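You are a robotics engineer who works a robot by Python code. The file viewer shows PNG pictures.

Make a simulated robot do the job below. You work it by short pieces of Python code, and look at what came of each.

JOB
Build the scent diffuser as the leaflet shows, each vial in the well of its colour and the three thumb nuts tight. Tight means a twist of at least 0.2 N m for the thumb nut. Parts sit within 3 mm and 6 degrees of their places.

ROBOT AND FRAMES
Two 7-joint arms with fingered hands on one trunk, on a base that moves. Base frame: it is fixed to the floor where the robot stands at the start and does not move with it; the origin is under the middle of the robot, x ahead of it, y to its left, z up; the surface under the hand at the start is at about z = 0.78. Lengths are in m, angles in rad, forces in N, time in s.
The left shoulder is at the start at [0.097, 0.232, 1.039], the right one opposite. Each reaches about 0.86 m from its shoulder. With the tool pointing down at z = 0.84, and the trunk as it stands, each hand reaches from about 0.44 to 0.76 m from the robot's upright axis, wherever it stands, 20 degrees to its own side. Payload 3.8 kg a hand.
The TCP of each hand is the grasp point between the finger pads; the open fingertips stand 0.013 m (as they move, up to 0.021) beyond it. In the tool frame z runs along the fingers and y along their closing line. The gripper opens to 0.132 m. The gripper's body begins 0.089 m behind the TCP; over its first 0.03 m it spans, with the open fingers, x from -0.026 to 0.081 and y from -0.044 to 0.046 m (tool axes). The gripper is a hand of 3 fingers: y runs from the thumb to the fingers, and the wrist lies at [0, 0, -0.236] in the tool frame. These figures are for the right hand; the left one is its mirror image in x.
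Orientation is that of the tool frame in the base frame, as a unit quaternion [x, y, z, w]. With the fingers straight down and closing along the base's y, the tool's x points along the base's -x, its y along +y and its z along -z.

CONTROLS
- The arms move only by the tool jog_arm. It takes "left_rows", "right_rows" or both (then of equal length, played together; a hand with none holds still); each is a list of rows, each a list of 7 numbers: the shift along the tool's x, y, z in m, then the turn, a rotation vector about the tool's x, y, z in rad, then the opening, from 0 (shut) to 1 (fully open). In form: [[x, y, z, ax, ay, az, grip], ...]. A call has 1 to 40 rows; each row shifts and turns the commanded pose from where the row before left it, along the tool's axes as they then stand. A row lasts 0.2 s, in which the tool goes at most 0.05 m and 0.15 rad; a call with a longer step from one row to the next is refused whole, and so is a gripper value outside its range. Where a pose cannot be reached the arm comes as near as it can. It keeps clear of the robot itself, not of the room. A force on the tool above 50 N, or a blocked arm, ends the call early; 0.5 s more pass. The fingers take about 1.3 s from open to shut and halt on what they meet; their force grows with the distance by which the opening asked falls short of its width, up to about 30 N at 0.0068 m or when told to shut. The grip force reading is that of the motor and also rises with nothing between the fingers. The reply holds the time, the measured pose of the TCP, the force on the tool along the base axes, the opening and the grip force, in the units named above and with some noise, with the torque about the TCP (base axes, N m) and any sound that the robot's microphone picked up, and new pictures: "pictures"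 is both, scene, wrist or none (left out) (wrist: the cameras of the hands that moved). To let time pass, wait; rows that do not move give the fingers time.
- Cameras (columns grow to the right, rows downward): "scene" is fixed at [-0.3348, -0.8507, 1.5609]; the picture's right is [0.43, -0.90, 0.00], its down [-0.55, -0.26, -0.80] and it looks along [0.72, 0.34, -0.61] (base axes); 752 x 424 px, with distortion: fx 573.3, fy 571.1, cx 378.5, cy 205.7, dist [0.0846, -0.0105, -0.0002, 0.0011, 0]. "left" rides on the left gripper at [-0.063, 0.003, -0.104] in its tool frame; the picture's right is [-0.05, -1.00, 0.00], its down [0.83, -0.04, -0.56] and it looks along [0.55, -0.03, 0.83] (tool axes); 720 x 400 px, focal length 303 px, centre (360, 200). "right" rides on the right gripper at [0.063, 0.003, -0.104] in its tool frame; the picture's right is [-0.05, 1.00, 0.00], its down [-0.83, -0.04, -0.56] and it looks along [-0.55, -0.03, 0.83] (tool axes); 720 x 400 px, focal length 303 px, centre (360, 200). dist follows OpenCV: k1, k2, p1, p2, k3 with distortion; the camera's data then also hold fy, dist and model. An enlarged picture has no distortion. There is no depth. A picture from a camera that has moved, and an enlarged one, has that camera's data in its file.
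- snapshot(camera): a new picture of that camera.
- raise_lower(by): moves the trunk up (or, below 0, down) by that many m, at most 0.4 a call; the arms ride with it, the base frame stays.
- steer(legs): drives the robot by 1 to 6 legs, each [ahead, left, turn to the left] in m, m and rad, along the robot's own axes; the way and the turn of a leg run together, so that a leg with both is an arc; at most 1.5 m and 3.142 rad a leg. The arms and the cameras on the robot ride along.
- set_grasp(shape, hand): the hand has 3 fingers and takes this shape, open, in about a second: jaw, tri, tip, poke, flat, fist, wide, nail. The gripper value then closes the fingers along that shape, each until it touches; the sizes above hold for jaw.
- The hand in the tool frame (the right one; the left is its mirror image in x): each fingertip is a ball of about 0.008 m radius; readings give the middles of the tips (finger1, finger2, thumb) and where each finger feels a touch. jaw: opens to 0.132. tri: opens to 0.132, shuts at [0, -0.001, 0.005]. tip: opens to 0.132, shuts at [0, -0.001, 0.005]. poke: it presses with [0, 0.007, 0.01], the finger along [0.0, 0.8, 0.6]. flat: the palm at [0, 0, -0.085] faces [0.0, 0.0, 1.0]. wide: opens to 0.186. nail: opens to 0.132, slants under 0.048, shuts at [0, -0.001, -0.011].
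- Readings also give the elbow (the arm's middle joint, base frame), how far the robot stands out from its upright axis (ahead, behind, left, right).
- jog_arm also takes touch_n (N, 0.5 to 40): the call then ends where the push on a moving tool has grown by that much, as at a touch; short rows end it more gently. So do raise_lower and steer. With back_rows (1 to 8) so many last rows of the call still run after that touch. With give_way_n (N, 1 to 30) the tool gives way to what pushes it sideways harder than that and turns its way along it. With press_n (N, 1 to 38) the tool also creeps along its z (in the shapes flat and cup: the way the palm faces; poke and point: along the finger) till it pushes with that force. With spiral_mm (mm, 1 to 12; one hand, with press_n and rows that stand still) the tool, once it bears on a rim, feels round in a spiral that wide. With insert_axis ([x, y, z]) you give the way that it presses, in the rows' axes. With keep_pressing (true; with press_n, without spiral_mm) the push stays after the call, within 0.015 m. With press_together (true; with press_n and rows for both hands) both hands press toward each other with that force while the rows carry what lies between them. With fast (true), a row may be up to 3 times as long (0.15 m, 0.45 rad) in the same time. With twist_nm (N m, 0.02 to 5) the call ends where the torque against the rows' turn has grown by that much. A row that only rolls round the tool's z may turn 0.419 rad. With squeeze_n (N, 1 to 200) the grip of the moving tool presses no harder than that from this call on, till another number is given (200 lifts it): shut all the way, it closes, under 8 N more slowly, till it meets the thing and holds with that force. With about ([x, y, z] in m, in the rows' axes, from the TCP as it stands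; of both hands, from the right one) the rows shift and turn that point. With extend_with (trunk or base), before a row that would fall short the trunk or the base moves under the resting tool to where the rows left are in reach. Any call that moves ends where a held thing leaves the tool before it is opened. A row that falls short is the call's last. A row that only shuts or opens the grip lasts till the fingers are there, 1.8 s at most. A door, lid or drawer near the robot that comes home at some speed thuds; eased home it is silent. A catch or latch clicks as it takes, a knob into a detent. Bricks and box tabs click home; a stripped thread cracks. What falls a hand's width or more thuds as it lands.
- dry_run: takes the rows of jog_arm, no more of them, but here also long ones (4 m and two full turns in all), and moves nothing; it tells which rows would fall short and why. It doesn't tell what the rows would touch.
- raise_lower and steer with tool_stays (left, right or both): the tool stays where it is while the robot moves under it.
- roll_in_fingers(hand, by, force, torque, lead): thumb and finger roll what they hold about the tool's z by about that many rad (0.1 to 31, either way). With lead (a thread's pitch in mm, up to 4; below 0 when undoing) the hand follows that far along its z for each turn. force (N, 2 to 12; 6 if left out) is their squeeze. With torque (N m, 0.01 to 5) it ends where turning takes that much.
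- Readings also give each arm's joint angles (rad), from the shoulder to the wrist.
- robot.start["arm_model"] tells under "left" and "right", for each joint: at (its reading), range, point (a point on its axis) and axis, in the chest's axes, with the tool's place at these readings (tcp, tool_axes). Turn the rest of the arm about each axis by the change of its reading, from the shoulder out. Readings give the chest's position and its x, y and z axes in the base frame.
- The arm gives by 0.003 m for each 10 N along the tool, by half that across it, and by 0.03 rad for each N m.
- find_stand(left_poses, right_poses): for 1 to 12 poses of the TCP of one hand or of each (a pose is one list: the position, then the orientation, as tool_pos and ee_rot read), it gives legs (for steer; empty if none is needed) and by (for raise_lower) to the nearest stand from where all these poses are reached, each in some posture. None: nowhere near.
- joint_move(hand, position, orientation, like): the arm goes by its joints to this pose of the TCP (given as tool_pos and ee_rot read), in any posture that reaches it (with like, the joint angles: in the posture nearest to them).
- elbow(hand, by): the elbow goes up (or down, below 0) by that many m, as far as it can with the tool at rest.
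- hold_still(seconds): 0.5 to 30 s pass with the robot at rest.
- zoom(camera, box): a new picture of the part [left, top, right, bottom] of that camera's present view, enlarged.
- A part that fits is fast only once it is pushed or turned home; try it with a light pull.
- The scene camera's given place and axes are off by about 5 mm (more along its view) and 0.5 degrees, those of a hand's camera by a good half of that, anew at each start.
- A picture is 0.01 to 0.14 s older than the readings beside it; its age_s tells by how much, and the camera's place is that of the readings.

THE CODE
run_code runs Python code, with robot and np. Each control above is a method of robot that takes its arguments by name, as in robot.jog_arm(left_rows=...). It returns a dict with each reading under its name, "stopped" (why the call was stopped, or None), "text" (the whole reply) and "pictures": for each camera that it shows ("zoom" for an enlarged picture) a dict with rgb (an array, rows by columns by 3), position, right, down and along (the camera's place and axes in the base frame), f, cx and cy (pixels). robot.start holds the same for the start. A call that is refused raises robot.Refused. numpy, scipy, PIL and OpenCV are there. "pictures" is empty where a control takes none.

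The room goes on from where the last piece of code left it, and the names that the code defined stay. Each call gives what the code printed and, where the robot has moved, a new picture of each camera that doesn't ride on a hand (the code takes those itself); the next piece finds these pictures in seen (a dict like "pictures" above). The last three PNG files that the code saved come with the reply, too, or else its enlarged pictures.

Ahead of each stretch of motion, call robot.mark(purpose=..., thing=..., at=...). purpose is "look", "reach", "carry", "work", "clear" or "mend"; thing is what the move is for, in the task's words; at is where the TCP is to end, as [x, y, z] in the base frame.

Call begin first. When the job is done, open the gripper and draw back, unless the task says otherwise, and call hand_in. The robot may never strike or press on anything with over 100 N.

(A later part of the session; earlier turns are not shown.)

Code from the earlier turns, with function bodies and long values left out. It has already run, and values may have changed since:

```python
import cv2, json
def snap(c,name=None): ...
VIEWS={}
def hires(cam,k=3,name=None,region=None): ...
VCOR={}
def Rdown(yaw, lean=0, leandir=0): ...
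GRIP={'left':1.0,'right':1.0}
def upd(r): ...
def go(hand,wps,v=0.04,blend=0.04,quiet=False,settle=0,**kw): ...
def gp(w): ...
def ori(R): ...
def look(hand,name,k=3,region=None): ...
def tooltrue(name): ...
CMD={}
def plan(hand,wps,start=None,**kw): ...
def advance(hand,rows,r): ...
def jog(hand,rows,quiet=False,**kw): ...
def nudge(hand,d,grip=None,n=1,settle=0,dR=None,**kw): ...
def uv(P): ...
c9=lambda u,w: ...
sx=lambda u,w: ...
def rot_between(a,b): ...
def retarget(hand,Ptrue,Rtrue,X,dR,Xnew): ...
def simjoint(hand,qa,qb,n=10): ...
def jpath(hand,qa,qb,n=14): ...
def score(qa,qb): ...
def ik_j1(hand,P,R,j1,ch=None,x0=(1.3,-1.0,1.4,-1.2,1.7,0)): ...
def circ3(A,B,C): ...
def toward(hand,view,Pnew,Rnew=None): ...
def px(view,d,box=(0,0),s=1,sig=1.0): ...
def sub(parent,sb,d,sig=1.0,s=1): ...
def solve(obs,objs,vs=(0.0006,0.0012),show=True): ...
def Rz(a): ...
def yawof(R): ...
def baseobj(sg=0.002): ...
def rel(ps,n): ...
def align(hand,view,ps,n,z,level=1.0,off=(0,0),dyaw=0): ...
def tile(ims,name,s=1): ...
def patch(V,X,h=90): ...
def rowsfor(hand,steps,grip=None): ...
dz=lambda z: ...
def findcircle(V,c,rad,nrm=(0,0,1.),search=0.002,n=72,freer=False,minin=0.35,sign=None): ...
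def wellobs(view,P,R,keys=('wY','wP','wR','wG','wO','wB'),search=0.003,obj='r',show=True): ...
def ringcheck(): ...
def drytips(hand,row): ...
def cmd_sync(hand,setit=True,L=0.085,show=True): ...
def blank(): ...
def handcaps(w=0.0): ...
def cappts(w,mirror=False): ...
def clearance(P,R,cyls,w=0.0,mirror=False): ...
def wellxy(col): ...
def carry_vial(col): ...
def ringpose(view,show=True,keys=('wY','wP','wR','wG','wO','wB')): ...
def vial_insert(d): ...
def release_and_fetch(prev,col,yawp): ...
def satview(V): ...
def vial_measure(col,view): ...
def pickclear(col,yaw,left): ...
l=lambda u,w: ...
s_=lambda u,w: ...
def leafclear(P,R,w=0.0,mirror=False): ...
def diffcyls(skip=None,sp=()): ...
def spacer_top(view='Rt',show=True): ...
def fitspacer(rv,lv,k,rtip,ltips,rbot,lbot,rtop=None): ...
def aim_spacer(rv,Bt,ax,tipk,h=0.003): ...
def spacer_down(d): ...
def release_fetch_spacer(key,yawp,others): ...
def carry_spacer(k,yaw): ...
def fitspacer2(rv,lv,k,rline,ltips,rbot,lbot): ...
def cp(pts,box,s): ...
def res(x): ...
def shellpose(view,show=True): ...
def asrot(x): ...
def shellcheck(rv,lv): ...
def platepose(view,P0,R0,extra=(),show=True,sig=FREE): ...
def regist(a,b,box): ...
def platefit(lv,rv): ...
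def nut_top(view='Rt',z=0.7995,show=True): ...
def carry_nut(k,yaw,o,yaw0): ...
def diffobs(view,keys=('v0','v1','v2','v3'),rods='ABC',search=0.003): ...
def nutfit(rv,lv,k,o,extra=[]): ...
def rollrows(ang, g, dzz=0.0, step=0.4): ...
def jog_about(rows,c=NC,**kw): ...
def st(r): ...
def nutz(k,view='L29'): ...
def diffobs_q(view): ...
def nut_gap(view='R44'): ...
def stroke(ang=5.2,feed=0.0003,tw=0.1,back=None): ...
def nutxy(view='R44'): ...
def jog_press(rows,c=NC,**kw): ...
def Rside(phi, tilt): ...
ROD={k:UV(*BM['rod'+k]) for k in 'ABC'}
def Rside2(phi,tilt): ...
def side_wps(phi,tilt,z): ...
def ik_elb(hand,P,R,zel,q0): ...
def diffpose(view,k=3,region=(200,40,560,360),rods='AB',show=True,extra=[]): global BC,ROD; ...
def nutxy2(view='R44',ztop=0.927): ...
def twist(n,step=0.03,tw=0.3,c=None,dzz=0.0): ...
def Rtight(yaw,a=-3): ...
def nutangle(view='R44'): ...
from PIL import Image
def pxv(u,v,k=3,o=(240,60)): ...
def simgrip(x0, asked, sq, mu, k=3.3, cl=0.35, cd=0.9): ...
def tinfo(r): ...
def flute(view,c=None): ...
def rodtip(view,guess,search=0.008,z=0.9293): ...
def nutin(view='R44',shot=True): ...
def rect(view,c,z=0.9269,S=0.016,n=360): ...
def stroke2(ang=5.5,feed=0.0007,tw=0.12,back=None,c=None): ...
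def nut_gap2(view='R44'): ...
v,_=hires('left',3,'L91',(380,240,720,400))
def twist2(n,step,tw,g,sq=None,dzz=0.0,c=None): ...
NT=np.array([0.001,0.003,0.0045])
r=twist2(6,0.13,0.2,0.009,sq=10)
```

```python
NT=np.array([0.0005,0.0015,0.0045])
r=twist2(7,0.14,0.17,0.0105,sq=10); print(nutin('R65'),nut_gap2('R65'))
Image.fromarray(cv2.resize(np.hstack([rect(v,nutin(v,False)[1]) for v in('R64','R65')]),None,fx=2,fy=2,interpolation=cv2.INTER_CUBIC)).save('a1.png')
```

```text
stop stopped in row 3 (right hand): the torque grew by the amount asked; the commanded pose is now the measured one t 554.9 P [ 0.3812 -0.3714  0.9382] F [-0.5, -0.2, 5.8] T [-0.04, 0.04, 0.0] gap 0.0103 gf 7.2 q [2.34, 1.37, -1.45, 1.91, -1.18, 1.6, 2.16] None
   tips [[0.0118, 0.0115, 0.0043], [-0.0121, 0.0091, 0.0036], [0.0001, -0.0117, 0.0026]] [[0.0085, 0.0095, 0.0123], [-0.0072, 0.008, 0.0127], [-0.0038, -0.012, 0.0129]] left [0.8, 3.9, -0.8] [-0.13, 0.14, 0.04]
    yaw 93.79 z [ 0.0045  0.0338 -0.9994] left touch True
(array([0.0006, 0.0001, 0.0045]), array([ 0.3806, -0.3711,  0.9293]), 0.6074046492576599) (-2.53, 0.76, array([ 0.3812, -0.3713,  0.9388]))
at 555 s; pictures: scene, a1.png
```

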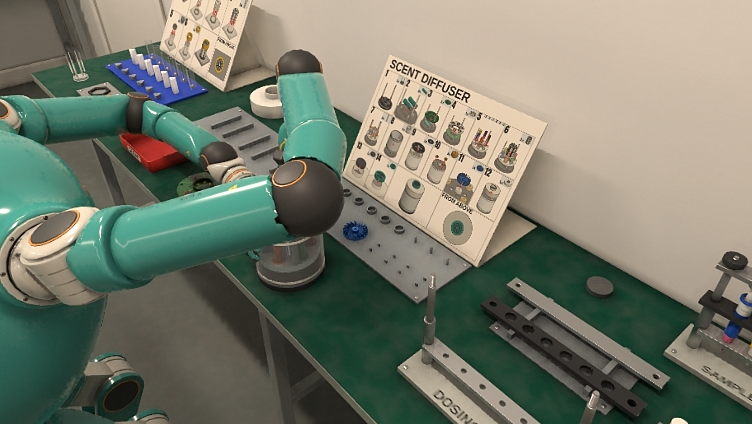

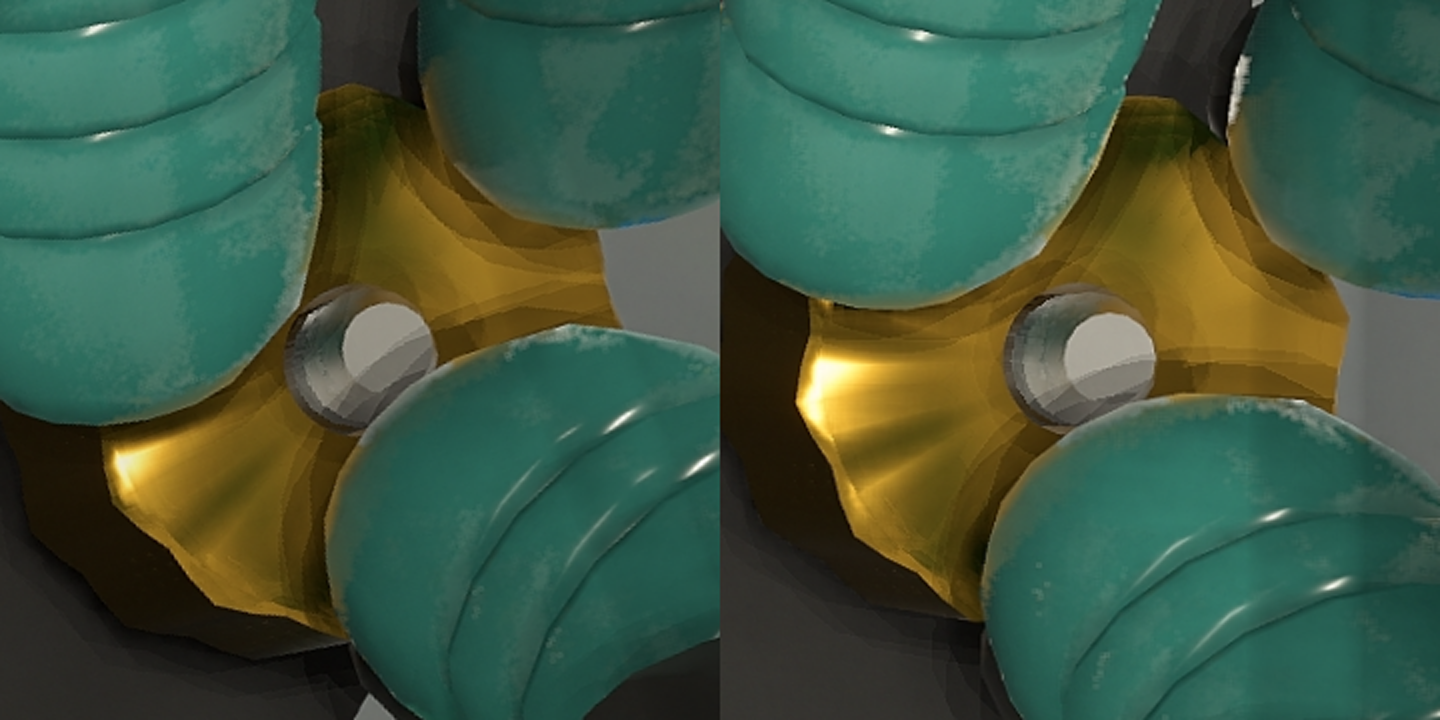

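```python
cmd_sync('right'); Pc,Rc=CMD['right']; RODB=np.array([0.3803,-0.3715,0.9293])
Rw=Rtight(184,-7); NT=np.array([0.0010,0.0024,0.0045]); Pg=RODB-Rw.apply(NT); Pg[2]=0.9276
robot.mark(purpose='mend',thing='thumb nut',at=[float(x) for x in Pg])
r=go('right',[(Pc+dz(0.001),Rtight(104,-2.5),gp(.027),0.003),(Pg+dz(0.006),Rw,None,0.003)],w=0.145,blend=0.0005,settle=1,quiet=True); tinfo(r)
o,c,s=nutin(); P,R=tooltrue('R44'); print(o,c,s,nut_gap2())
ps=diffpose('R66',3,(180,40,560,360),rods='A'); print(ROD)
Image.fromarray(np.hstack([cv2.resize(rect('R44',c),(640,640)),cv2.resize(VIEWS['R66']['rgb'],(760,640))])).save('a1.png')
```

```text
cmd [ 0.3815 -0.3733  0.9351] yaw 93.79 z [ 0.0045  0.0338 -0.9994] n 13 res 0.27 | was [ 0.3815 -0.3733  0.9351] yaw 93.79 z [ 0.0045  0.0338 -0.9994]
stop None t 558.1 P [ 0.384  -0.3704  0.9319] F [0.1, -0.2, 0.2] T [-0.03, 0.01, 0.04] gap 0.0267 gf 0.0 q [2.24, 1.25, -1.34, 1.81, -1.19, 1.76, 0.61] None
   tips [[0.0118, 0.0214, 0.0056], [-0.0122, 0.0208, 0.0045], [-0.0009, -0.0228, 0.0042]] None left [1.4, -2.3, 0.0] [0.06, 0.12, -0.01]
[0.0026 0.0019 0.0048] [ 0.3811 -0.3728  0.9293] 0.9313125610351562 (-2.34, 0.89, array([ 0.3833, -0.37  ,  0.9326]))
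R66 ['b:v2', 'b:rodA']
rms 4.11 [('R66', 'b:v2', np.float64(6.2))] {'R66': [-0.0, -0.0, 0.7, 0.2, 0.1, -0.0]}
[ 0.3318 -0.3532 -0.0001] -18.114877439826053
{'A': array([ 0.3301, -0.3012,  0.9293]), 'B': array([ 0.3812, -0.3694,  0.9293]), 'C': array([ 0.2997, -0.3941,  0.9293])}
at 558 s; pictures: scene, a1.png
```

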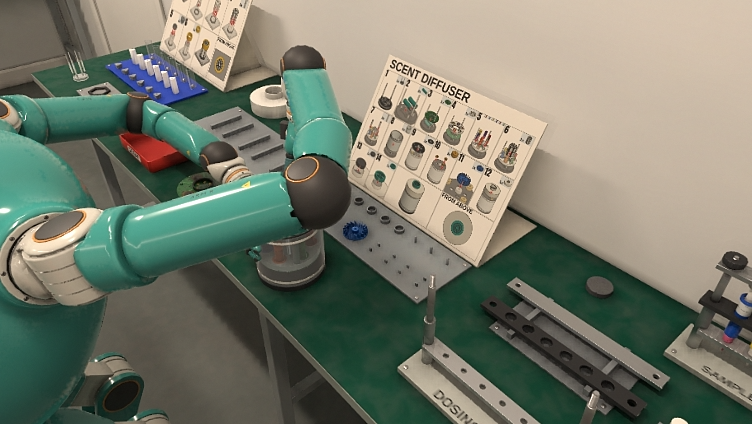

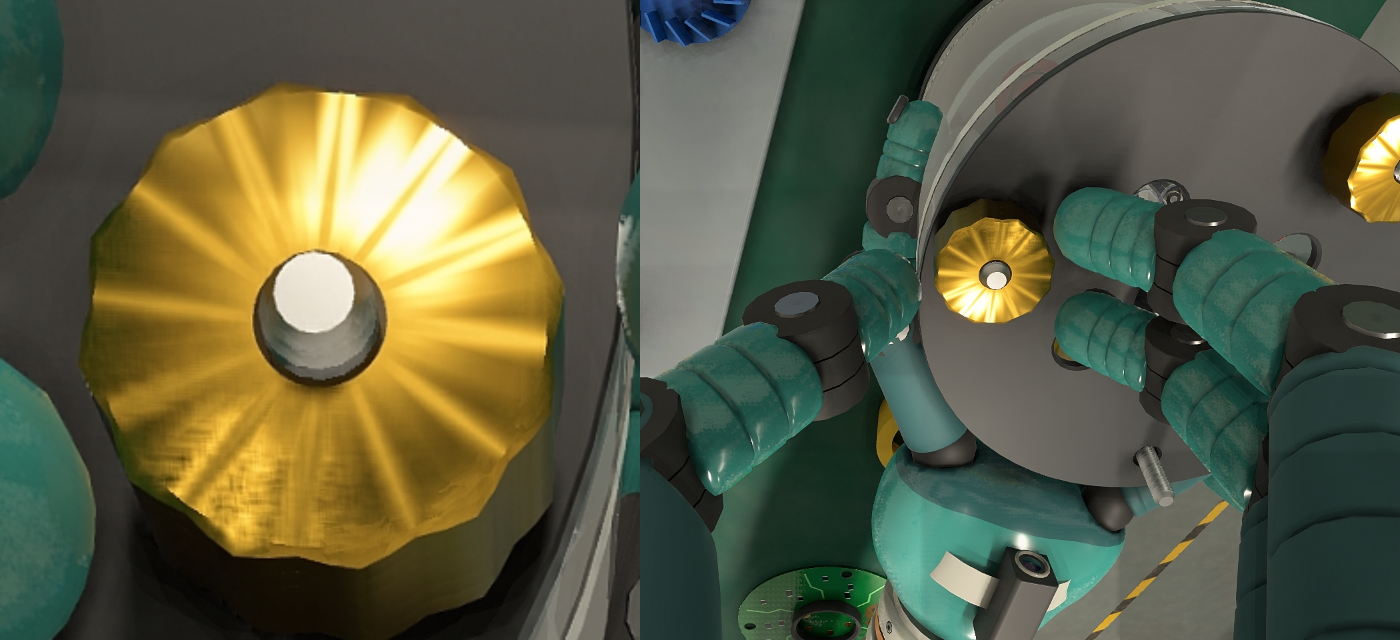

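```python
Pc=CMD['right'][0]; d=R.apply([o[0]-NT[0],o[1]-NT[1],0]); d[2]=0.9280-Pc[2]; print(d)
robot.mark(purpose='work',thing='thumb nut',at=[float(x) for x in Pc+d])
r=go('right',[(Pc+d*[1,1,0.4],None,None,0.002),(Pc+d,None,None,0.0015)],blend=0.001,settle=1,quiet=True); tinfo(r); print(nutin(),tooltrue('R44')[0])
if r['right_force'][2]<1.5:
    r=jog_about([[0]*6+[gp(.006)]],c=NT,squeeze_n=6); tinfo(r); print(nutin('R67'),nut_gap2('R67'),r.get('left_touch'))
    Image.fromarray(VIEWS['R67']['rgb']).save('a1.png')
else: blank()
```

```text
[ 0.0006 -0.0016 -0.0056]
stop None t 559.2 P [ 0.3833 -0.3706  0.9277] F [0.3, 0.4, -0.5] T [0.02, 0.02, -0.01] gap 0.0267 gf 0.1 q [2.23, 1.26, -1.34, 1.82, -1.2, 1.76, 0.61] None
   tips [[0.0118, 0.0214, 0.0056], [-0.0122, 0.0208, 0.0045], [-0.0009, -0.0228, 0.0042]] None left [2.5, 4.5, 0.2] [-0.18, 0.05, 0.05]
(array([0.0009, 0.0016, 0.0047]), array([ 0.3809, -0.3717,  0.9293]), 0.9115709066390991) [ 0.383  -0.3706  0.9286]
stop None t 560.3 P [ 0.3834 -0.3709  0.9296] F [2.7, 0.1, 4.4] T [-0.04, -0.15, -0.09] gap 0.0134 gf 3.1 q [2.23, 1.26, -1.34, 1.82, -1.2, 1.75, 0.62] None
   tips [[0.0115, 0.0139, 0.0048], [-0.0123, 0.0139, 0.0055], [-0.0005, -0.0153, 0.0037]] None left [-1.5, -1.3, 0.0] [0.08, 0.09, 0.0]
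(array([0.0004, 0.0034, 0.0049]), array([ 0.3796, -0.3712,  0.9293]), 0.9369598627090454) (-2.35, 0.93, array([ 0.3835, -0.3705,  0.9303])) None
at 560 s; pictures: scene, a1.png
```

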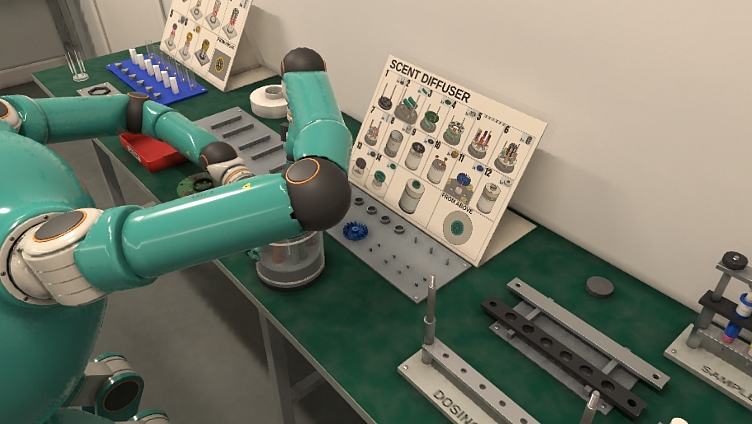

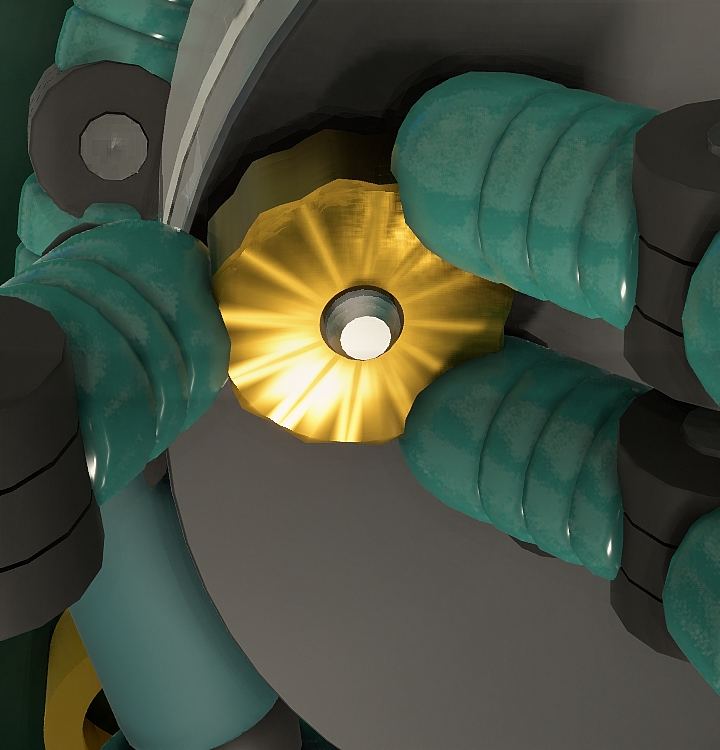

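```python
for i in range(5):
    r=upd(robot.hold_still(seconds=0.5)); o,c,s=nutin('R44')
    print(r['clock'],'R',r['right_tool_pos'],r['right_force'],r['right_mean force'],r['right_wrist_torque'],r['right_finger_force'],r['right_finger_gap'],r['right_fingertips'],r.get('right_touch'))
    print('      L',r['left_tool_pos'],r['left_force'],r['left_mean force'],r['left_finger_force'],r['left_fingertips'],r.get('left_touch')); print('      nut',o,c,nut_gap2()[0])
blank()
```

```text
560.9 R [0.3828, -0.371, 0.9307] [1.3, 0.3, 5.1] [1.26, -0.38, 6.35] [0.06, 0.02, -0.06] 5.7 0.0129 [[0.0119, 0.0145, 0.0055], [-0.0123, 0.0139, 0.0055], [0.0, -0.0134, 0.0026]] [[0.0089, 0.0116, 0.0048], [-0.0087, 0.0116, 0.0087], None]
      L [0.3299, -0.3503, 0.8624] [-0.6, 4.0, -0.1] [-0.94, 1.69, 0.17] 14.2 [[-0.0118, 0.0656, 0.0047], [0.0123, 0.0664, 0.0034], [-0.0005, -0.0698, 0.0027]] [[-0.0114, 0.0628, 0.0055], [0.0121, 0.0632, 0.0024], [-0.0002, -0.0663, -0.0033]]
      nut [0.0003 0.0042 0.005 ] [ 0.3783 -0.3714  0.9293] -2.36
561.4 R [0.3824, -0.371, 0.9305] [2.2, -0.5, 11.1] [1.21, -0.89, 8.41] [-0.04, -0.11, -0.2] 5.8 0.0136 [[0.0119, 0.0145, 0.0055], [-0.0123, 0.0139, 0.0055], [-0.0001, -0.0128, 0.0026]] None
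      L [0.3295, -0.3502, 0.8623] [-2.3, 1.1, -0.4] [-2.02, 2.12, -0.28] 13.7 [[-0.0118, 0.0656, 0.0047], [0.0125, 0.0675, 0.0032], [0.0007, -0.0704, 0.0034]] None
      nut [0.0001 0.0045 0.0051] [ 0.3774 -0.3711  0.9293] -2.38
561.9 R [0.3823, -0.371, 0.9303] [-1.2, -1.0, 5.4] [1.25, -0.48, 7.93] [0.03, 0.04, -0.07] 5.5 0.0138 [[0.0119, 0.0145, 0.0055], [-0.0123, 0.0139, 0.0055], [-0.0001, -0.0128, 0.0026]] [[0.008, 0.0111, 0.0087], [-0.0086, 0.0125, 0.0082], None]
      L [0.3294, -0.3501, 0.8623] [-1.4, 4.6, -0.5] [-2.5, 2.7, -0.36] 13.8 [[-0.0118, 0.0656, 0.0047], [0.0125, 0.0675, 0.0032], [-0.0003, -0.0688, 0.0039]] [[-0.0114, 0.0633, 0.0035], [0.0124, 0.064, 0.0025], [0.0002, -0.0654, -0.0031]]
      nut [0.0004 0.0046 0.0051] [ 0.3768 -0.3718  0.9293] -2.33
562.4 R [0.3827, -0.3717, 0.9305] [1.1, 0.2, 11.0] [0.73, -0.46, 8.46] [-0.01, -0.09, -0.1] 6.0 0.0138 [[0.0119, 0.0145, 0.0055], [-0.0123, 0.0139, 0.0055], [-0.0001, -0.0128, 0.0026]] None
      L [0.3293, -0.35, 0.8632] [-3.3, 1.4, -0.8] [-2.96, 2.02, -0.06] 13.8 [[-0.0118, 0.0656, 0.0047], [0.0125, 0.0675, 0.0032], [-0.0003, -0.0688, 0.0039]] None
      nut [0.0003 0.0048 0.0051] [ 0.3769 -0.372   0.9293] -2.34
562.9 R [0.3827, -0.3716, 0.9305] [-0.3, -1.4, 5.8] [0.34, -0.76, 8.1] [0.04, 0.02, -0.08] 6.3 0.0138 [[0.0119, 0.0145, 0.0055], [-0.0123, 0.0139, 0.0055], [-0.0001, -0.0128, 0.0026]] [[0.0092, 0.0119, 0.005], [-0.0085, 0.012, 0.0077], None]
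      L [0.3292, -0.35, 0.8632] [-1.5, 4.5, 0.3] [-2.11, 2.59, -0.25] 13.9 [[-0.0118, 0.0656, 0.0047], [0.0125, 0.0675, 0.0032], [-0.0003, -0.0688, 0.0039]] [[-0.0102, 0.0632, 0.004], [0.0121, 0.0641, 0.0031], [0.0001, -0.0645, -0.0029]]
      nut [0.0003 0.0048 0.0051] [ 0.3768 -0.372   0.9293] -2.33
at 563 s; pictures: scene, z0.png
```

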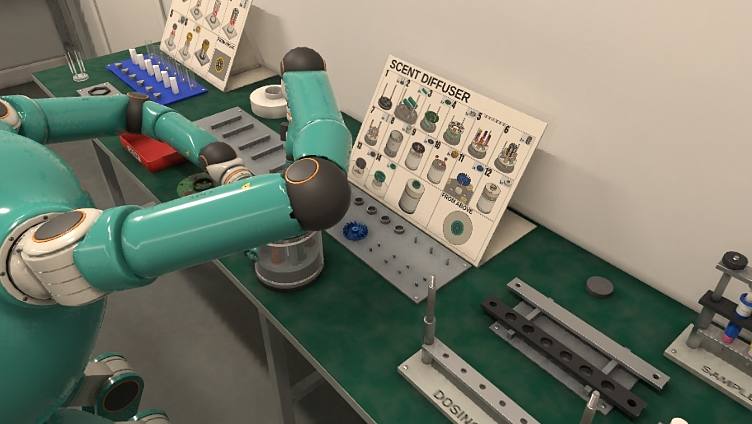

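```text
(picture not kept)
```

```python
def probe(n=4):
    for i in range(n):
        r=upd(robot.hold_still(seconds=0.5))
        print(r['clock'],'R',r['right_tool_pos'],r['right_force'],r['right_wrist_torque'],r['right_finger_force'],[t is not None for t in r.get('right_touch') or []],'| L',r['left_force'],r['left_wrist_torque'],r['left_finger_force'],r['left_finger_gap'],[t is not None for t in r.get('left_touch') or []])
    return r
robot.mark(purpose='mend',thing='clear shell',at=[0.329,-0.350,0.863])
r=jog('left',[[0]*6+[GRIP['left']]],squeeze_n=4,quiet=True); r=probe(4); print(r['right_fingertips'],r.get('right_touch'),r['left_fingertips']); print(nutin()); blank()
```

```text
564.1 R [0.3827, -0.3712, 0.9305] [0.0, 1.0, 4.0] [0.03, 0.11, 0.0] 5.8 [True, True, False] | L [-1.9, 2.9, -0.1] [-0.17, 0.05, 0.03] 4.7 0.1144 [True, True, True]
564.6 R [0.382, -0.3712, 0.9299] [0.2, 0.8, 12.1] [0.15, -0.09, -0.16] 6.0 [] | L [-3.8, -3.7, -0.8] [0.04, 0.22, -0.05] 4.0 0.1166 []
565.1 R [0.3821, -0.371, 0.93] [-0.9, 2.5, 3.8] [-0.02, 0.08, -0.06] 6.0 [True, True, False] | L [-1.5, 3.0, 0.5] [-0.19, 0.08, 0.04] 4.1 0.1163 [True, True, True]
565.6 R [0.3821, -0.3709, 0.93] [0.6, 2.8, 11.6] [0.24, -0.12, -0.24] 6.0 [] | L [-4.7, -4.7, -0.2] [0.2, 0.09, -0.1] 4.1 0.1163 []
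[[0.0122, 0.0141, 0.0057], [-0.0123, 0.0139, 0.0055], [-0.0001, -0.0128, 0.0026]] None [[-0.0122, 0.0667, 0.0038], [0.0124, 0.0671, 0.0044], [-0.0004, -0.0709, 0.0027]]
(array([-0.0007,  0.0046,  0.0051]), array([ 0.3767, -0.3702,  0.9293]), 0.8977853059768677)
at 566 s; pictures: scene, z0.png
```

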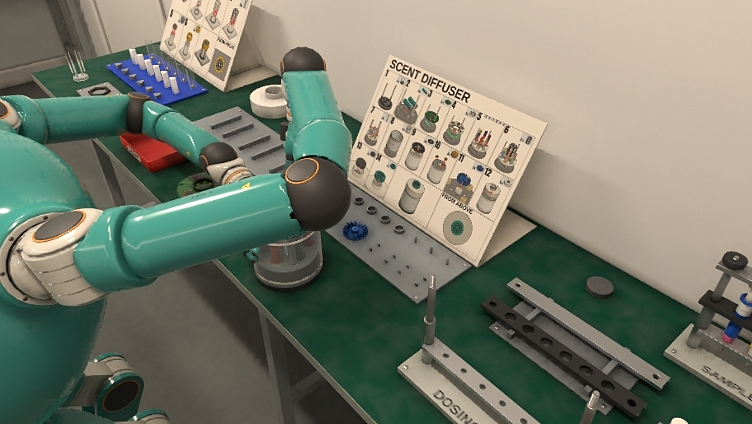

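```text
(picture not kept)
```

```python
r=jog('right',[[0]*6+[gp(.028)]],quiet=True); tinfo(r)
ims=[];imr=[]
for i in range(4):
    r=probe(1); ims.append(robot.zoom(camera='left',box=[150,20,590,400])['pictures']['zoom']['rgb']); imr.append(robot.zoom(camera='right',box=[260,40,560,300])['pictures']['zoom']['rgb'])
d=np.abs(cv2.GaussianBlur(ims[2].astype(np.float32),(0,0),1)-cv2.GaussianBlur(ims[3].astype(np.float32),(0,0),1)).mean(2); print(ims[0].shape,d.mean())
Image.fromarray(np.hstack([ims[3],np.dstack([np.clip(d*12,0,255).astype(np.uint8)]*3)])).save('a1.png')
d=np.abs(cv2.GaussianBlur(imr[2].astype(np.float32),(0,0),1)-cv2.GaussianBlur(imr[3].astype(np.float32),(0,0),1)).mean(2)
Image.fromarray(np.hstack([imr[3],np.dstack([np.clip(d*12,0,255).astype(np.uint8)]*3)])).save('a2.png')
```

```text
stop None t 567.2 P [ 0.3842 -0.3717  0.9312] F [0.1, -0.5, 0.4] T [0.02, 0.02, 0.0] gap 0.028 gf 0.0 q [2.23, 1.26, -1.34, 1.82, -1.2, 1.76, 0.62] None
   tips [[0.0121, 0.0224, 0.0055], [-0.0121, 0.0214, 0.0056], [-0.0004, -0.0229, 0.0039]] None left [-2.2, -4.2, -0.5] [0.12, 0.04, -0.1]
568.1 R [0.3845, -0.3714, 0.9317] [-0.1, 0.1, 0.1] [0.01, -0.02, 0.0] 0.1 [] | L [0.6, 1.9, -0.1] [-0.18, 0.04, 0.02] 4.5 0.1154 [True, True, True]
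568.7 R [0.3845, -0.3713, 0.9316] [-0.9, 0.2, -0.4] [-0.01, 0.01, 0.01] 0.0 [] | L [-1.9, -3.0, -0.5] [0.0, 0.02, 0.09] 3.6 0.1156 []
569.2 R [0.3845, -0.3712, 0.9316] [-0.2, -0.1, 0.3] [0.01, -0.01, 0.03] 0.1 [] | L [0.0, 3.4, -0.2] [-0.23, 0.11, 0.08] 4.4 0.1157 [True, True, True]
569.8 R [0.3845, -0.3705, 0.9313] [-1.0, 0.5, 0.1] [-0.03, -0.01, -0.01] 0.1 [] | L [-0.6, -1.5, 0.1] [-0.28, 0.09, 0.1] 4.2 0.1157 []
(400, 720, 3) 7.6990123
at 571 s; pictures: scene, a1.png, a2.png
```

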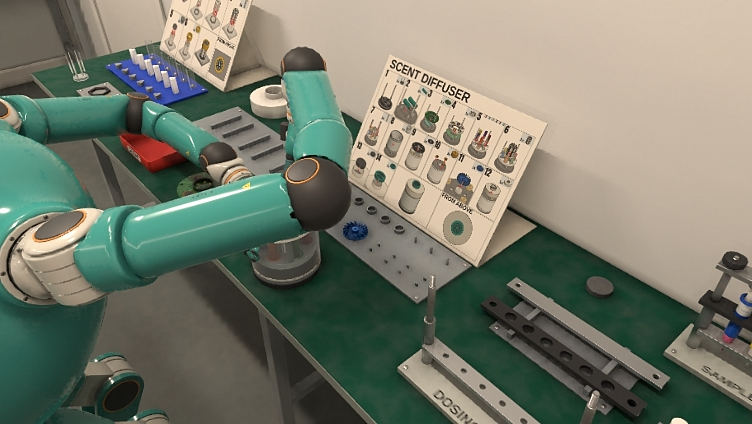

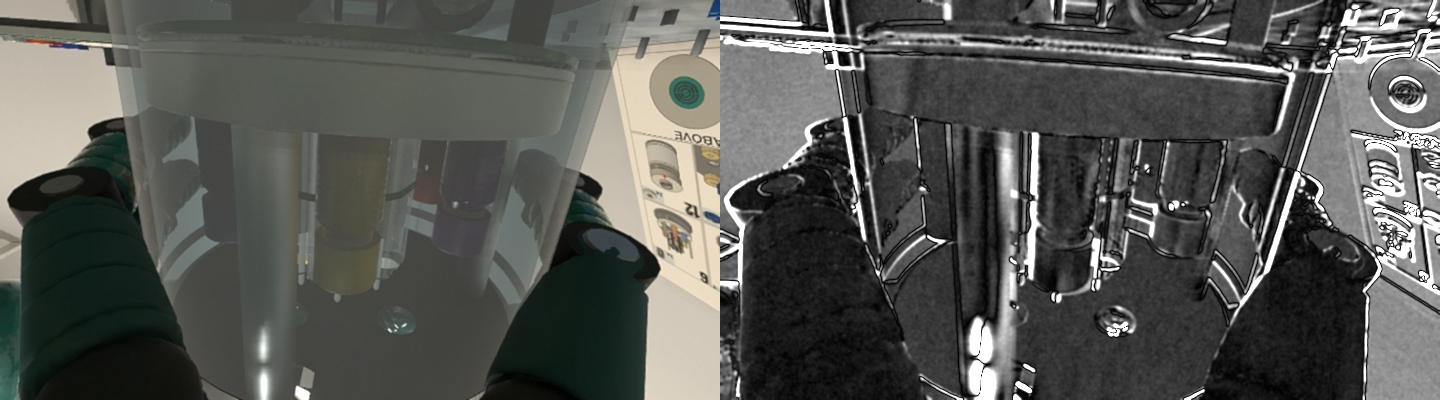

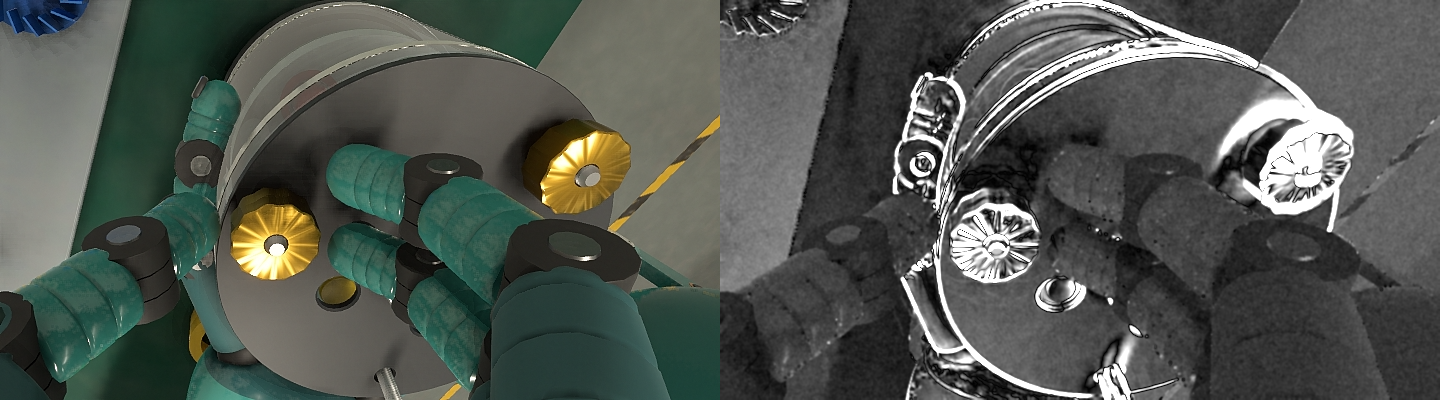

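```python
print(nutin(),nut_gap2()); 
r=jog('left',[[0]*6+[0.72]],quiet=True); print(r['clock'],r['left_fingertips'],r['left_force'],r['left_tool_pos'])
for i in range(4):
    r=probe(1); print('     ',nutin(),nut_gap2()[0])
Image.fromarray(VIEWS['R44']['rgb']).save('a1.png')
```

```text
(array([-0.0065,  0.0012,  0.0047]), array([ 0.3813, -0.3631,  0.9293]), 0.7485761642456055) (-2.35, 0.9, array([ 0.3835, -0.3694,  0.9314]))
577.9 [[-0.0124, 0.0757, 0.0036], [0.0119, 0.0792, 0.0029], [-0.0003, -0.0799, 0.0009]] [3.0, 2.3, -0.3] [0.3331, -0.3489, 0.8633]
578.9 R [0.383, -0.3709, 0.9297] [0.1, -1.4, -0.6] [0.05, -0.03, 0.03] 0.2 [] | L [2.5, 2.8, -0.6] [-0.16, 0.05, 0.04] 4.2 0.135 [False, False, True]
      (array([0.0024, 0.0062, 0.0053]), array([ 0.3762, -0.3728,  0.9293]), 0.7685239315032959) -2.32
579.6 R [0.3829, -0.3709, 0.9298] [-0.4, -2.7, 0.6] [-0.08, -0.01, 0.03] 0.1 [] | L [1.8, 4.6, 0.0] [-0.13, -0.05, 0.35] 1.7 0.1337 []
      (array([0.0026, 0.0061, 0.0052]), array([ 0.3763, -0.373 ,  0.9293]), 0.7838667035102844) -2.34
580.1 R [0.3828, -0.3711, 0.9299] [-0.5, -3.6, -0.1] [0.09, -0.01, 0.0] 0.1 [] | L [0.9, 3.9, 0.8] [-0.18, 0.04, 0.13] 1.1 0.1336 []
      (array([0.0031, 0.0063, 0.0053]), array([ 0.3759, -0.3738,  0.9293]), 0.7621120810508728) -2.33
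580.6 R [0.3828, -0.3711, 0.9298] [-0.4, -5.9, 0.4] [-0.18, 0.01, 0.11] 0.1 [] | L [0.5, 6.5, -0.7] [-0.1, -0.09, 0.24] 2.6 0.1344 []
      (array([0.0033, 0.0063, 0.0053]), array([ 0.376 , -0.3739,  0.9293]), 0.7616564035415649) -2.34
at 581 s; pictures: scene, a1.png
```

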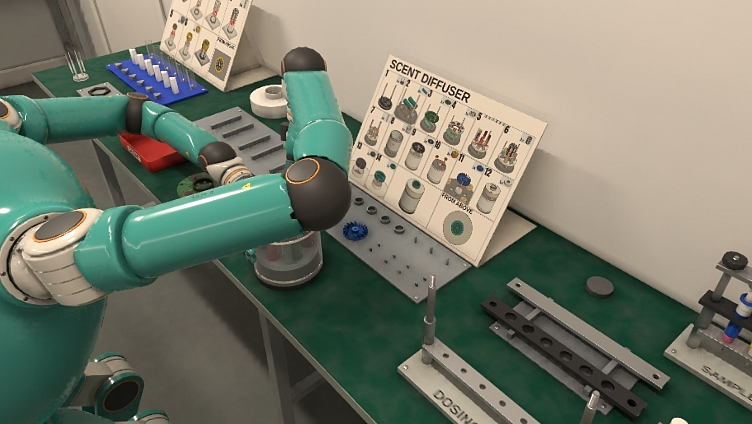

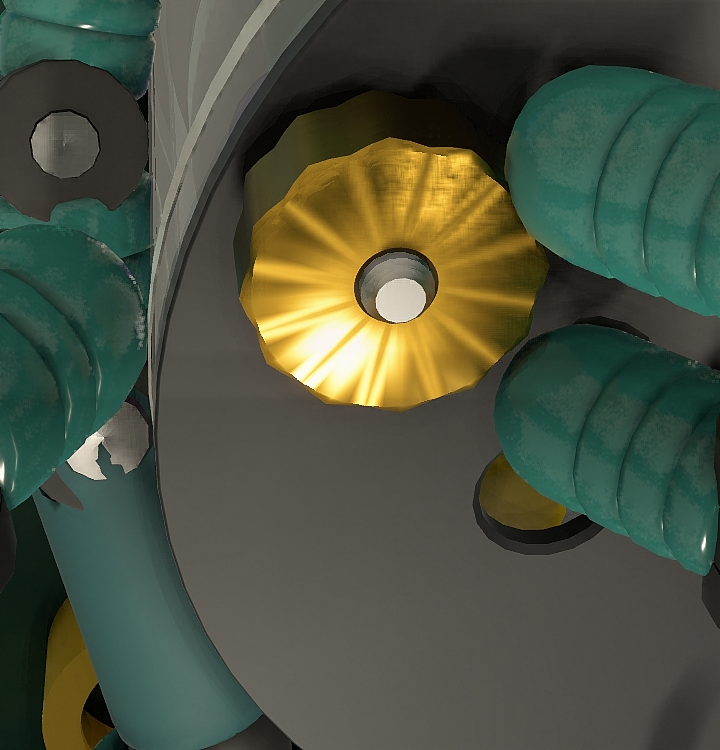

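```python
a=robot.snapshot(camera='right'); b=robot.snapshot(camera='left'); z=robot.zoom(camera='scene',box=[215,160,375,300])
pr=a['pictures']['right']
Image.fromarray(pr['rgb']).resize((1440,800),Image.LANCZOS).save('a1.png'); Image.fromarray(b['pictures']['left']['rgb']).resize((1440,800),Image.LANCZOS).save('a2.png'); Image.fromarray(z['pictures']['zoom']['rgb']).save('a3.png')
```

```text
at 581 s; pictures: a1.png, a2.png, a3.png
```

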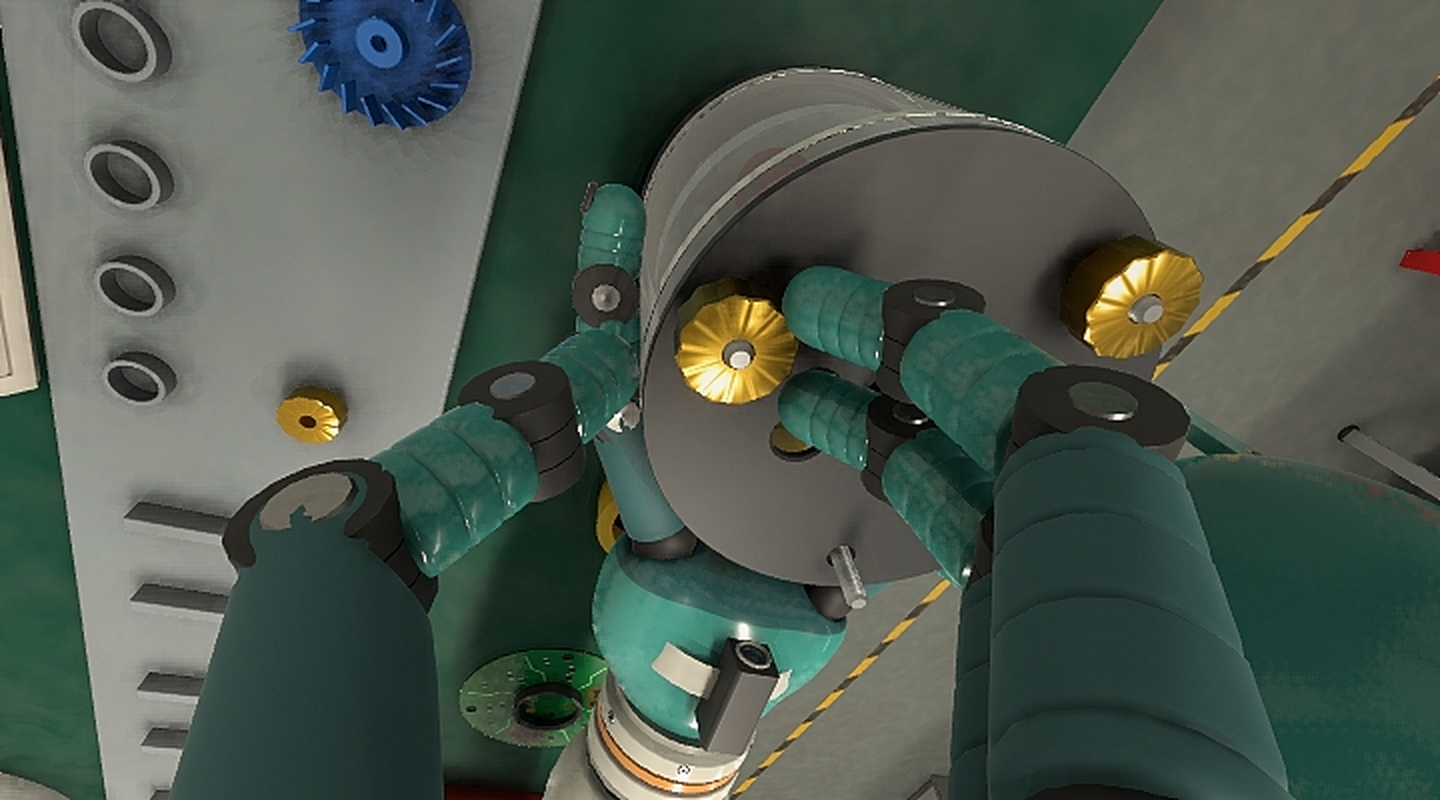

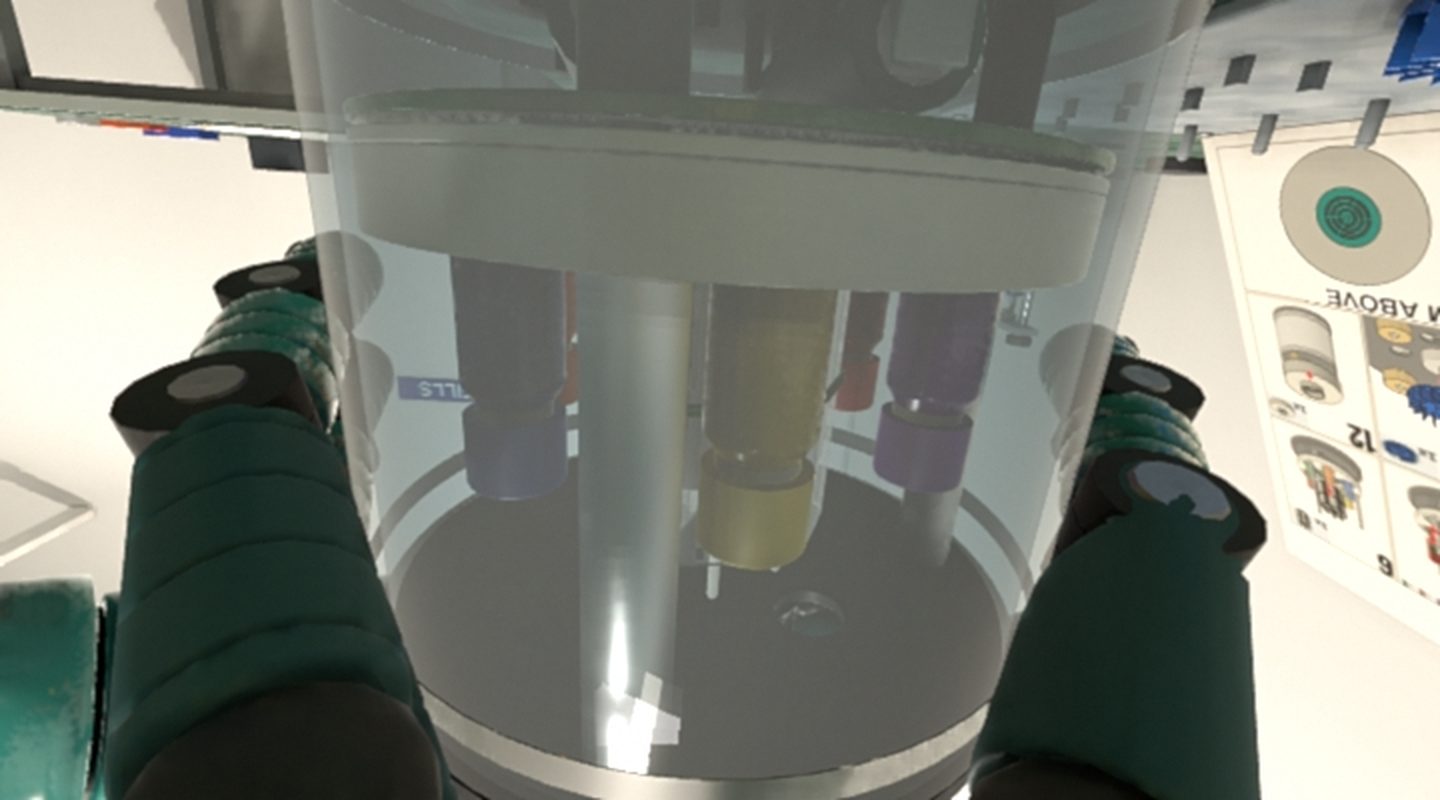

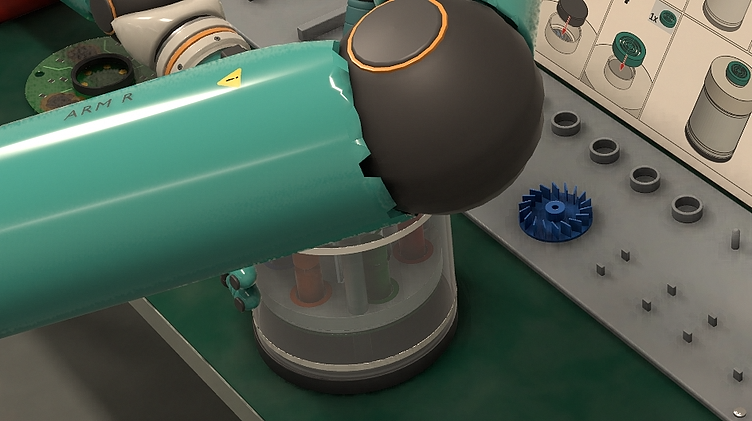

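```python
cmd_sync('right'); cmd_sync('left'); Pc,Rc=CMD['right']; Rw=Rdown(184); RODB=np.array([0.3765,-0.3735,0.9293])
Pg=RODB-Rw.apply([0.0003,0.0022,0]); Pg[2]=0.9305
rr=plan('right',[(Pg,Rw,gp(.032),0.003)],n=3); 
r=upd(robot.jog_arm(right_rows=rr,left_rows=[[0]*6+[0.55]]*len(rr),squeeze_n=10)); advance('right',rr,r); GRIP['right']=rr[-1][6]; GRIP['left']=0.55; tinfo(r)
r=probe(2); print(r['left_fingertips'],r['left_tool_pos']); print(nutin(),nut_gap2()); Image.fromarray(VIEWS['R44']['rgb']).save('a1.png')
```

```text
cmd [ 0.3839 -0.3719  0.9278] yaw 183.99 z [-0.1208 -0.0091 -0.9926] n 13 res 0.29 | was [ 0.3838 -0.3719  0.928 ] yaw 184.00 z [-0.1216 -0.0085 -0.9925]
cmd [ 0.3312 -0.3508  0.8631] yaw 156.61 z [-0.3866 -0.8848 -0.2602] n 13 res 0.18 | was [ 0.3278 -0.3513  0.867 ] yaw 156.00 z [-0.3929 -0.8824 -0.2588]
stop None t 581.7 P [ 0.3784 -0.3731  0.9313] F [0.8, 0.6, -0.7] T [0.01, 0.02, 0.02] gap 0.0314 gf 0.0 q [2.22, 1.35, -1.3, 1.94, -1.25, 1.66, 0.64] None
   tips [[0.0118, 0.024, 0.0047], [-0.0127, 0.024, 0.0052], [0.0005, -0.0252, 0.004]] None left [0.1, -2.0, -0.5] [-0.41, 0.22, -0.16]
582.7 R [0.3784, -0.3731, 0.9312] [0.3, -0.1, -0.4] [0.01, 0.03, 0.01] 0.0 [] | L [3.4, 3.7, -0.4] [-0.24, 0.12, 0.06] 10.3 0.1221 [True, True, True]
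583.7 R [0.3783, -0.373, 0.9313] [0.7, 0.3, -0.1] [-0.04, 0.0, -0.02] 0.2 [] | L [2.4, 4.8, 1.3] [-0.22, 0.09, 0.06] 9.8 0.119 [True, True, True]
[[-0.0121, 0.068, 0.0047], [0.0124, 0.0698, 0.0039], [0.001, -0.0697, 0.0028]] [0.3302, -0.3507, 0.8641]
(array([0.0032, 0.0078, 0.0045]), array([ 0.3708, -0.3766,  0.9293]), 0.10438814759254456) (2.85, 0.71, array([ 0.3783, -0.3729,  0.9315]))
at 586 s; pictures: scene, a1.png
```

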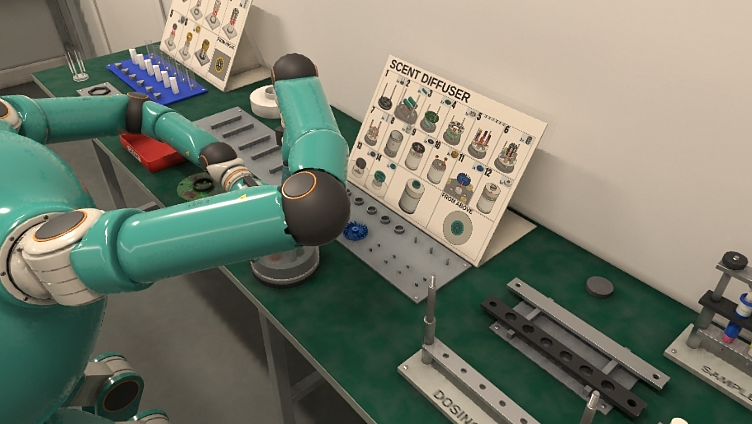

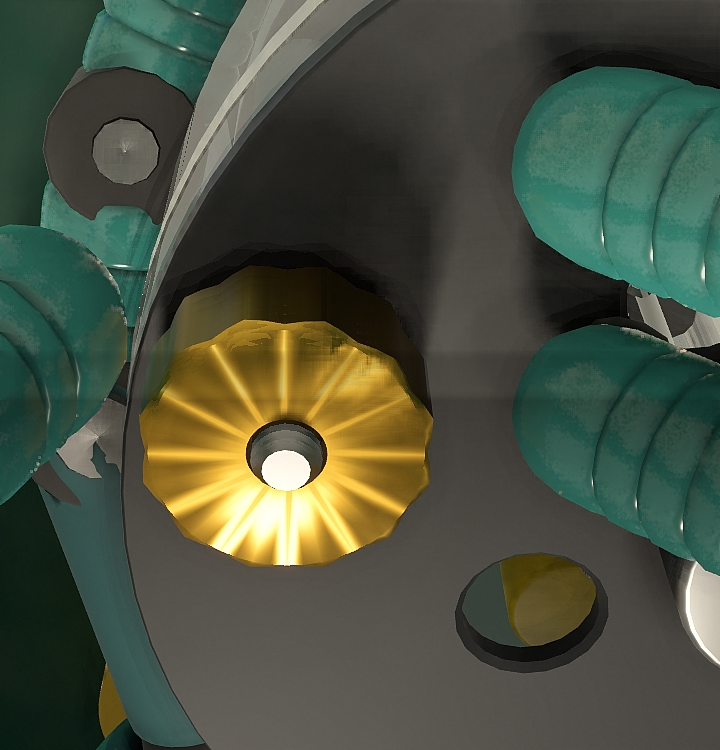

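```python
def quick(view='Rq',box=(260,100,460,290),search=0.018):
    p=robot.zoom(camera='right',box=[float(x) for x in box])['pictures']['zoom']; v=dict(p); v['cam']='right'; v['spread']=np.zeros(3); VIEWS[view]=v; VCOR.pop(view,None)
    P,R=tooltrue(view); c,s=rodtip(view,P,search=search); X=c.copy(); X[2]=P[2]-0.0045
    return R.inv().apply(X-P),c,s
NT=np.array([0.0003,0.0022,0.0045])
for i in range(3):
    o,c,s=quick(); print(o,c,s)
    e=(o-NT)*[1,1,0]
    if s<0.6 or np.linalg.norm(e)<0.002: break
    R=CMD['right'][1]; d=R.apply(e); d[2]=0.9293-CMD['right'][0][2]
    r=nudge('right',d,n=2 if np.linalg.norm(e)>0.005 else 1,quiet=True); tinfo(r)
if s>0.6 and np.linalg.norm(e)<0.0035:
    r=jog_about([[0]*6+[gp(.010)]],c=NT,squeeze_n=6); tinfo(r)
    quick('R70',search=0.008)
    r=jog_about(rollrows(-1.75,gp(.010),step=0.35),c=NT); tinfo(r)
    r=probe(4); print(quick('R71',search=0.008),nut_gap2('R70'),nut_gap2('R71'))
    Image.fromarray(cv2.resize(np.hstack([rect(v,nutin(v,False)[1]) for v in('R70','R71')]),None,fx=2,fy=2,interpolation=cv2.INTER_CUBIC)).save('a1.png')
else: Image.fromarray(VIEWS['Rq']['rgb']).save('a1.png')
```

```text
[-0.017  -0.006   0.0045] [ 0.3832 -0.3555  0.9293] 0.5352115035057068
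at 589 s; pictures: a1.png
```

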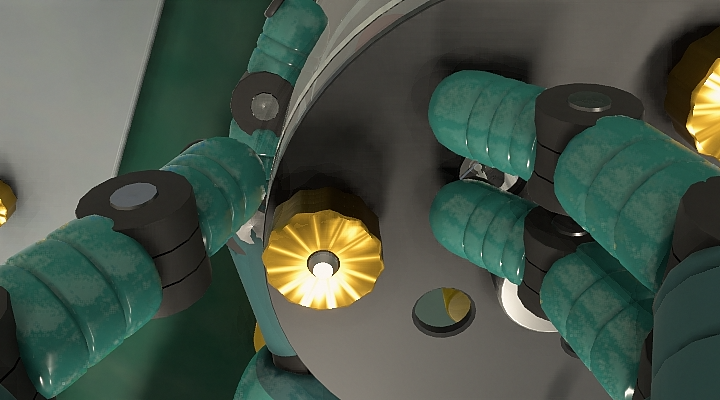

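```python
for i in range(3):
    o,c,s=quick(search=0.026 if i==0 else 0.012); print(o,c,s)
    e=(o-NT)*[1,1,0]
    if s<0.4 or np.linalg.norm(e)<0.002: break
    R=CMD['right'][1]; d=R.apply(e); d[2]=0.9293-CMD['right'][0][2]
    r=nudge('right',d,n=3 if np.linalg.norm(e)>0.008 else 1,quiet=True); tinfo(r)
if s>0.4 and np.linalg.norm(e)<0.0035:
    r=jog_about([[0]*6+[gp(.010)]],c=NT,squeeze_n=6); tinfo(r)
    quick('R70',box=(290,120,434,240),search=0.008)
    r=jog_about(rollrows(-1.75,gp(.010),step=0.35),c=NT); tinfo(r)
    r=probe(4); print(quick('R71',box=(290,120,434,240),search=0.008),nut_gap2('R70'),nut_gap2('R71'))
    Image.fromarray(cv2.resize(np.hstack([rect(v,nutin(v,False)[1]) for v in('R70','R71')]),None,fx=2,fy=2,interpolation=cv2.INTER_CUBIC)).save('a1.png')
else: Image.fromarray(VIEWS['Rq']['rgb']).save('a1.png')
```

```text
[-0.0238 -0.0074  0.0045] [ 0.3842 -0.3486  0.9293] 0.696541428565979
stop None t 594.0 P [ 0.3855 -0.3485  0.9296] F [-0.8, -1.6, 3.5] T [0.03, 0.16, 0.06] gap 0.0323 gf 0.1 q [2.22, 1.28, -1.3, 1.93, -1.24, 1.66, 0.7] None
   tips [[0.0118, 0.024, 0.0047], [-0.0127, 0.024, 0.0052], [0.0005, -0.0252, 0.004]] None left [2.0, 4.0, 0.6] [-0.64, 0.35, 0.05]
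[-0.0016  0.0004  0.0045] [ 0.3858 -0.3456  0.9293] 0.9530333876609802
stop None t 595.5 P [ 0.3874 -0.3445  0.9297] F [-0.9, -0.3, 0.9] T [0.03, 0.01, 0.0] gap 0.0319 gf 0.1 q [2.22, 1.27, -1.3, 1.93, -1.25, 1.66, 0.71] None
   tips [[0.0118, 0.024, 0.0047], [-0.0127, 0.024, 0.0052], [0.0005, -0.0252, 0.004]] None left [2.0, 5.9, 0.4] [-0.26, 0.11, 0.07]
[-0.0046  0.0029  0.0045] [ 0.384  -0.3412  0.9293] 0.7696066498756409
stop None t 597.3 P [ 0.3873 -0.3418  0.9294] F [-1.3, -0.8, 1.4] T [-0.01, 0.1, 0.09] gap 0.0319 gf 0.0 q [2.22, 1.27, -1.3, 1.94, -1.25, 1.66, 0.72] None
   tips [[0.0118, 0.024, 0.0047], [-0.0127, 0.024, 0.0052], [0.0005, -0.0252, 0.004]] None left [-0.6, 3.2, -0.7] [-0.52, 0.32, -0.08]
at 598 s; pictures: scene, a1.png
```

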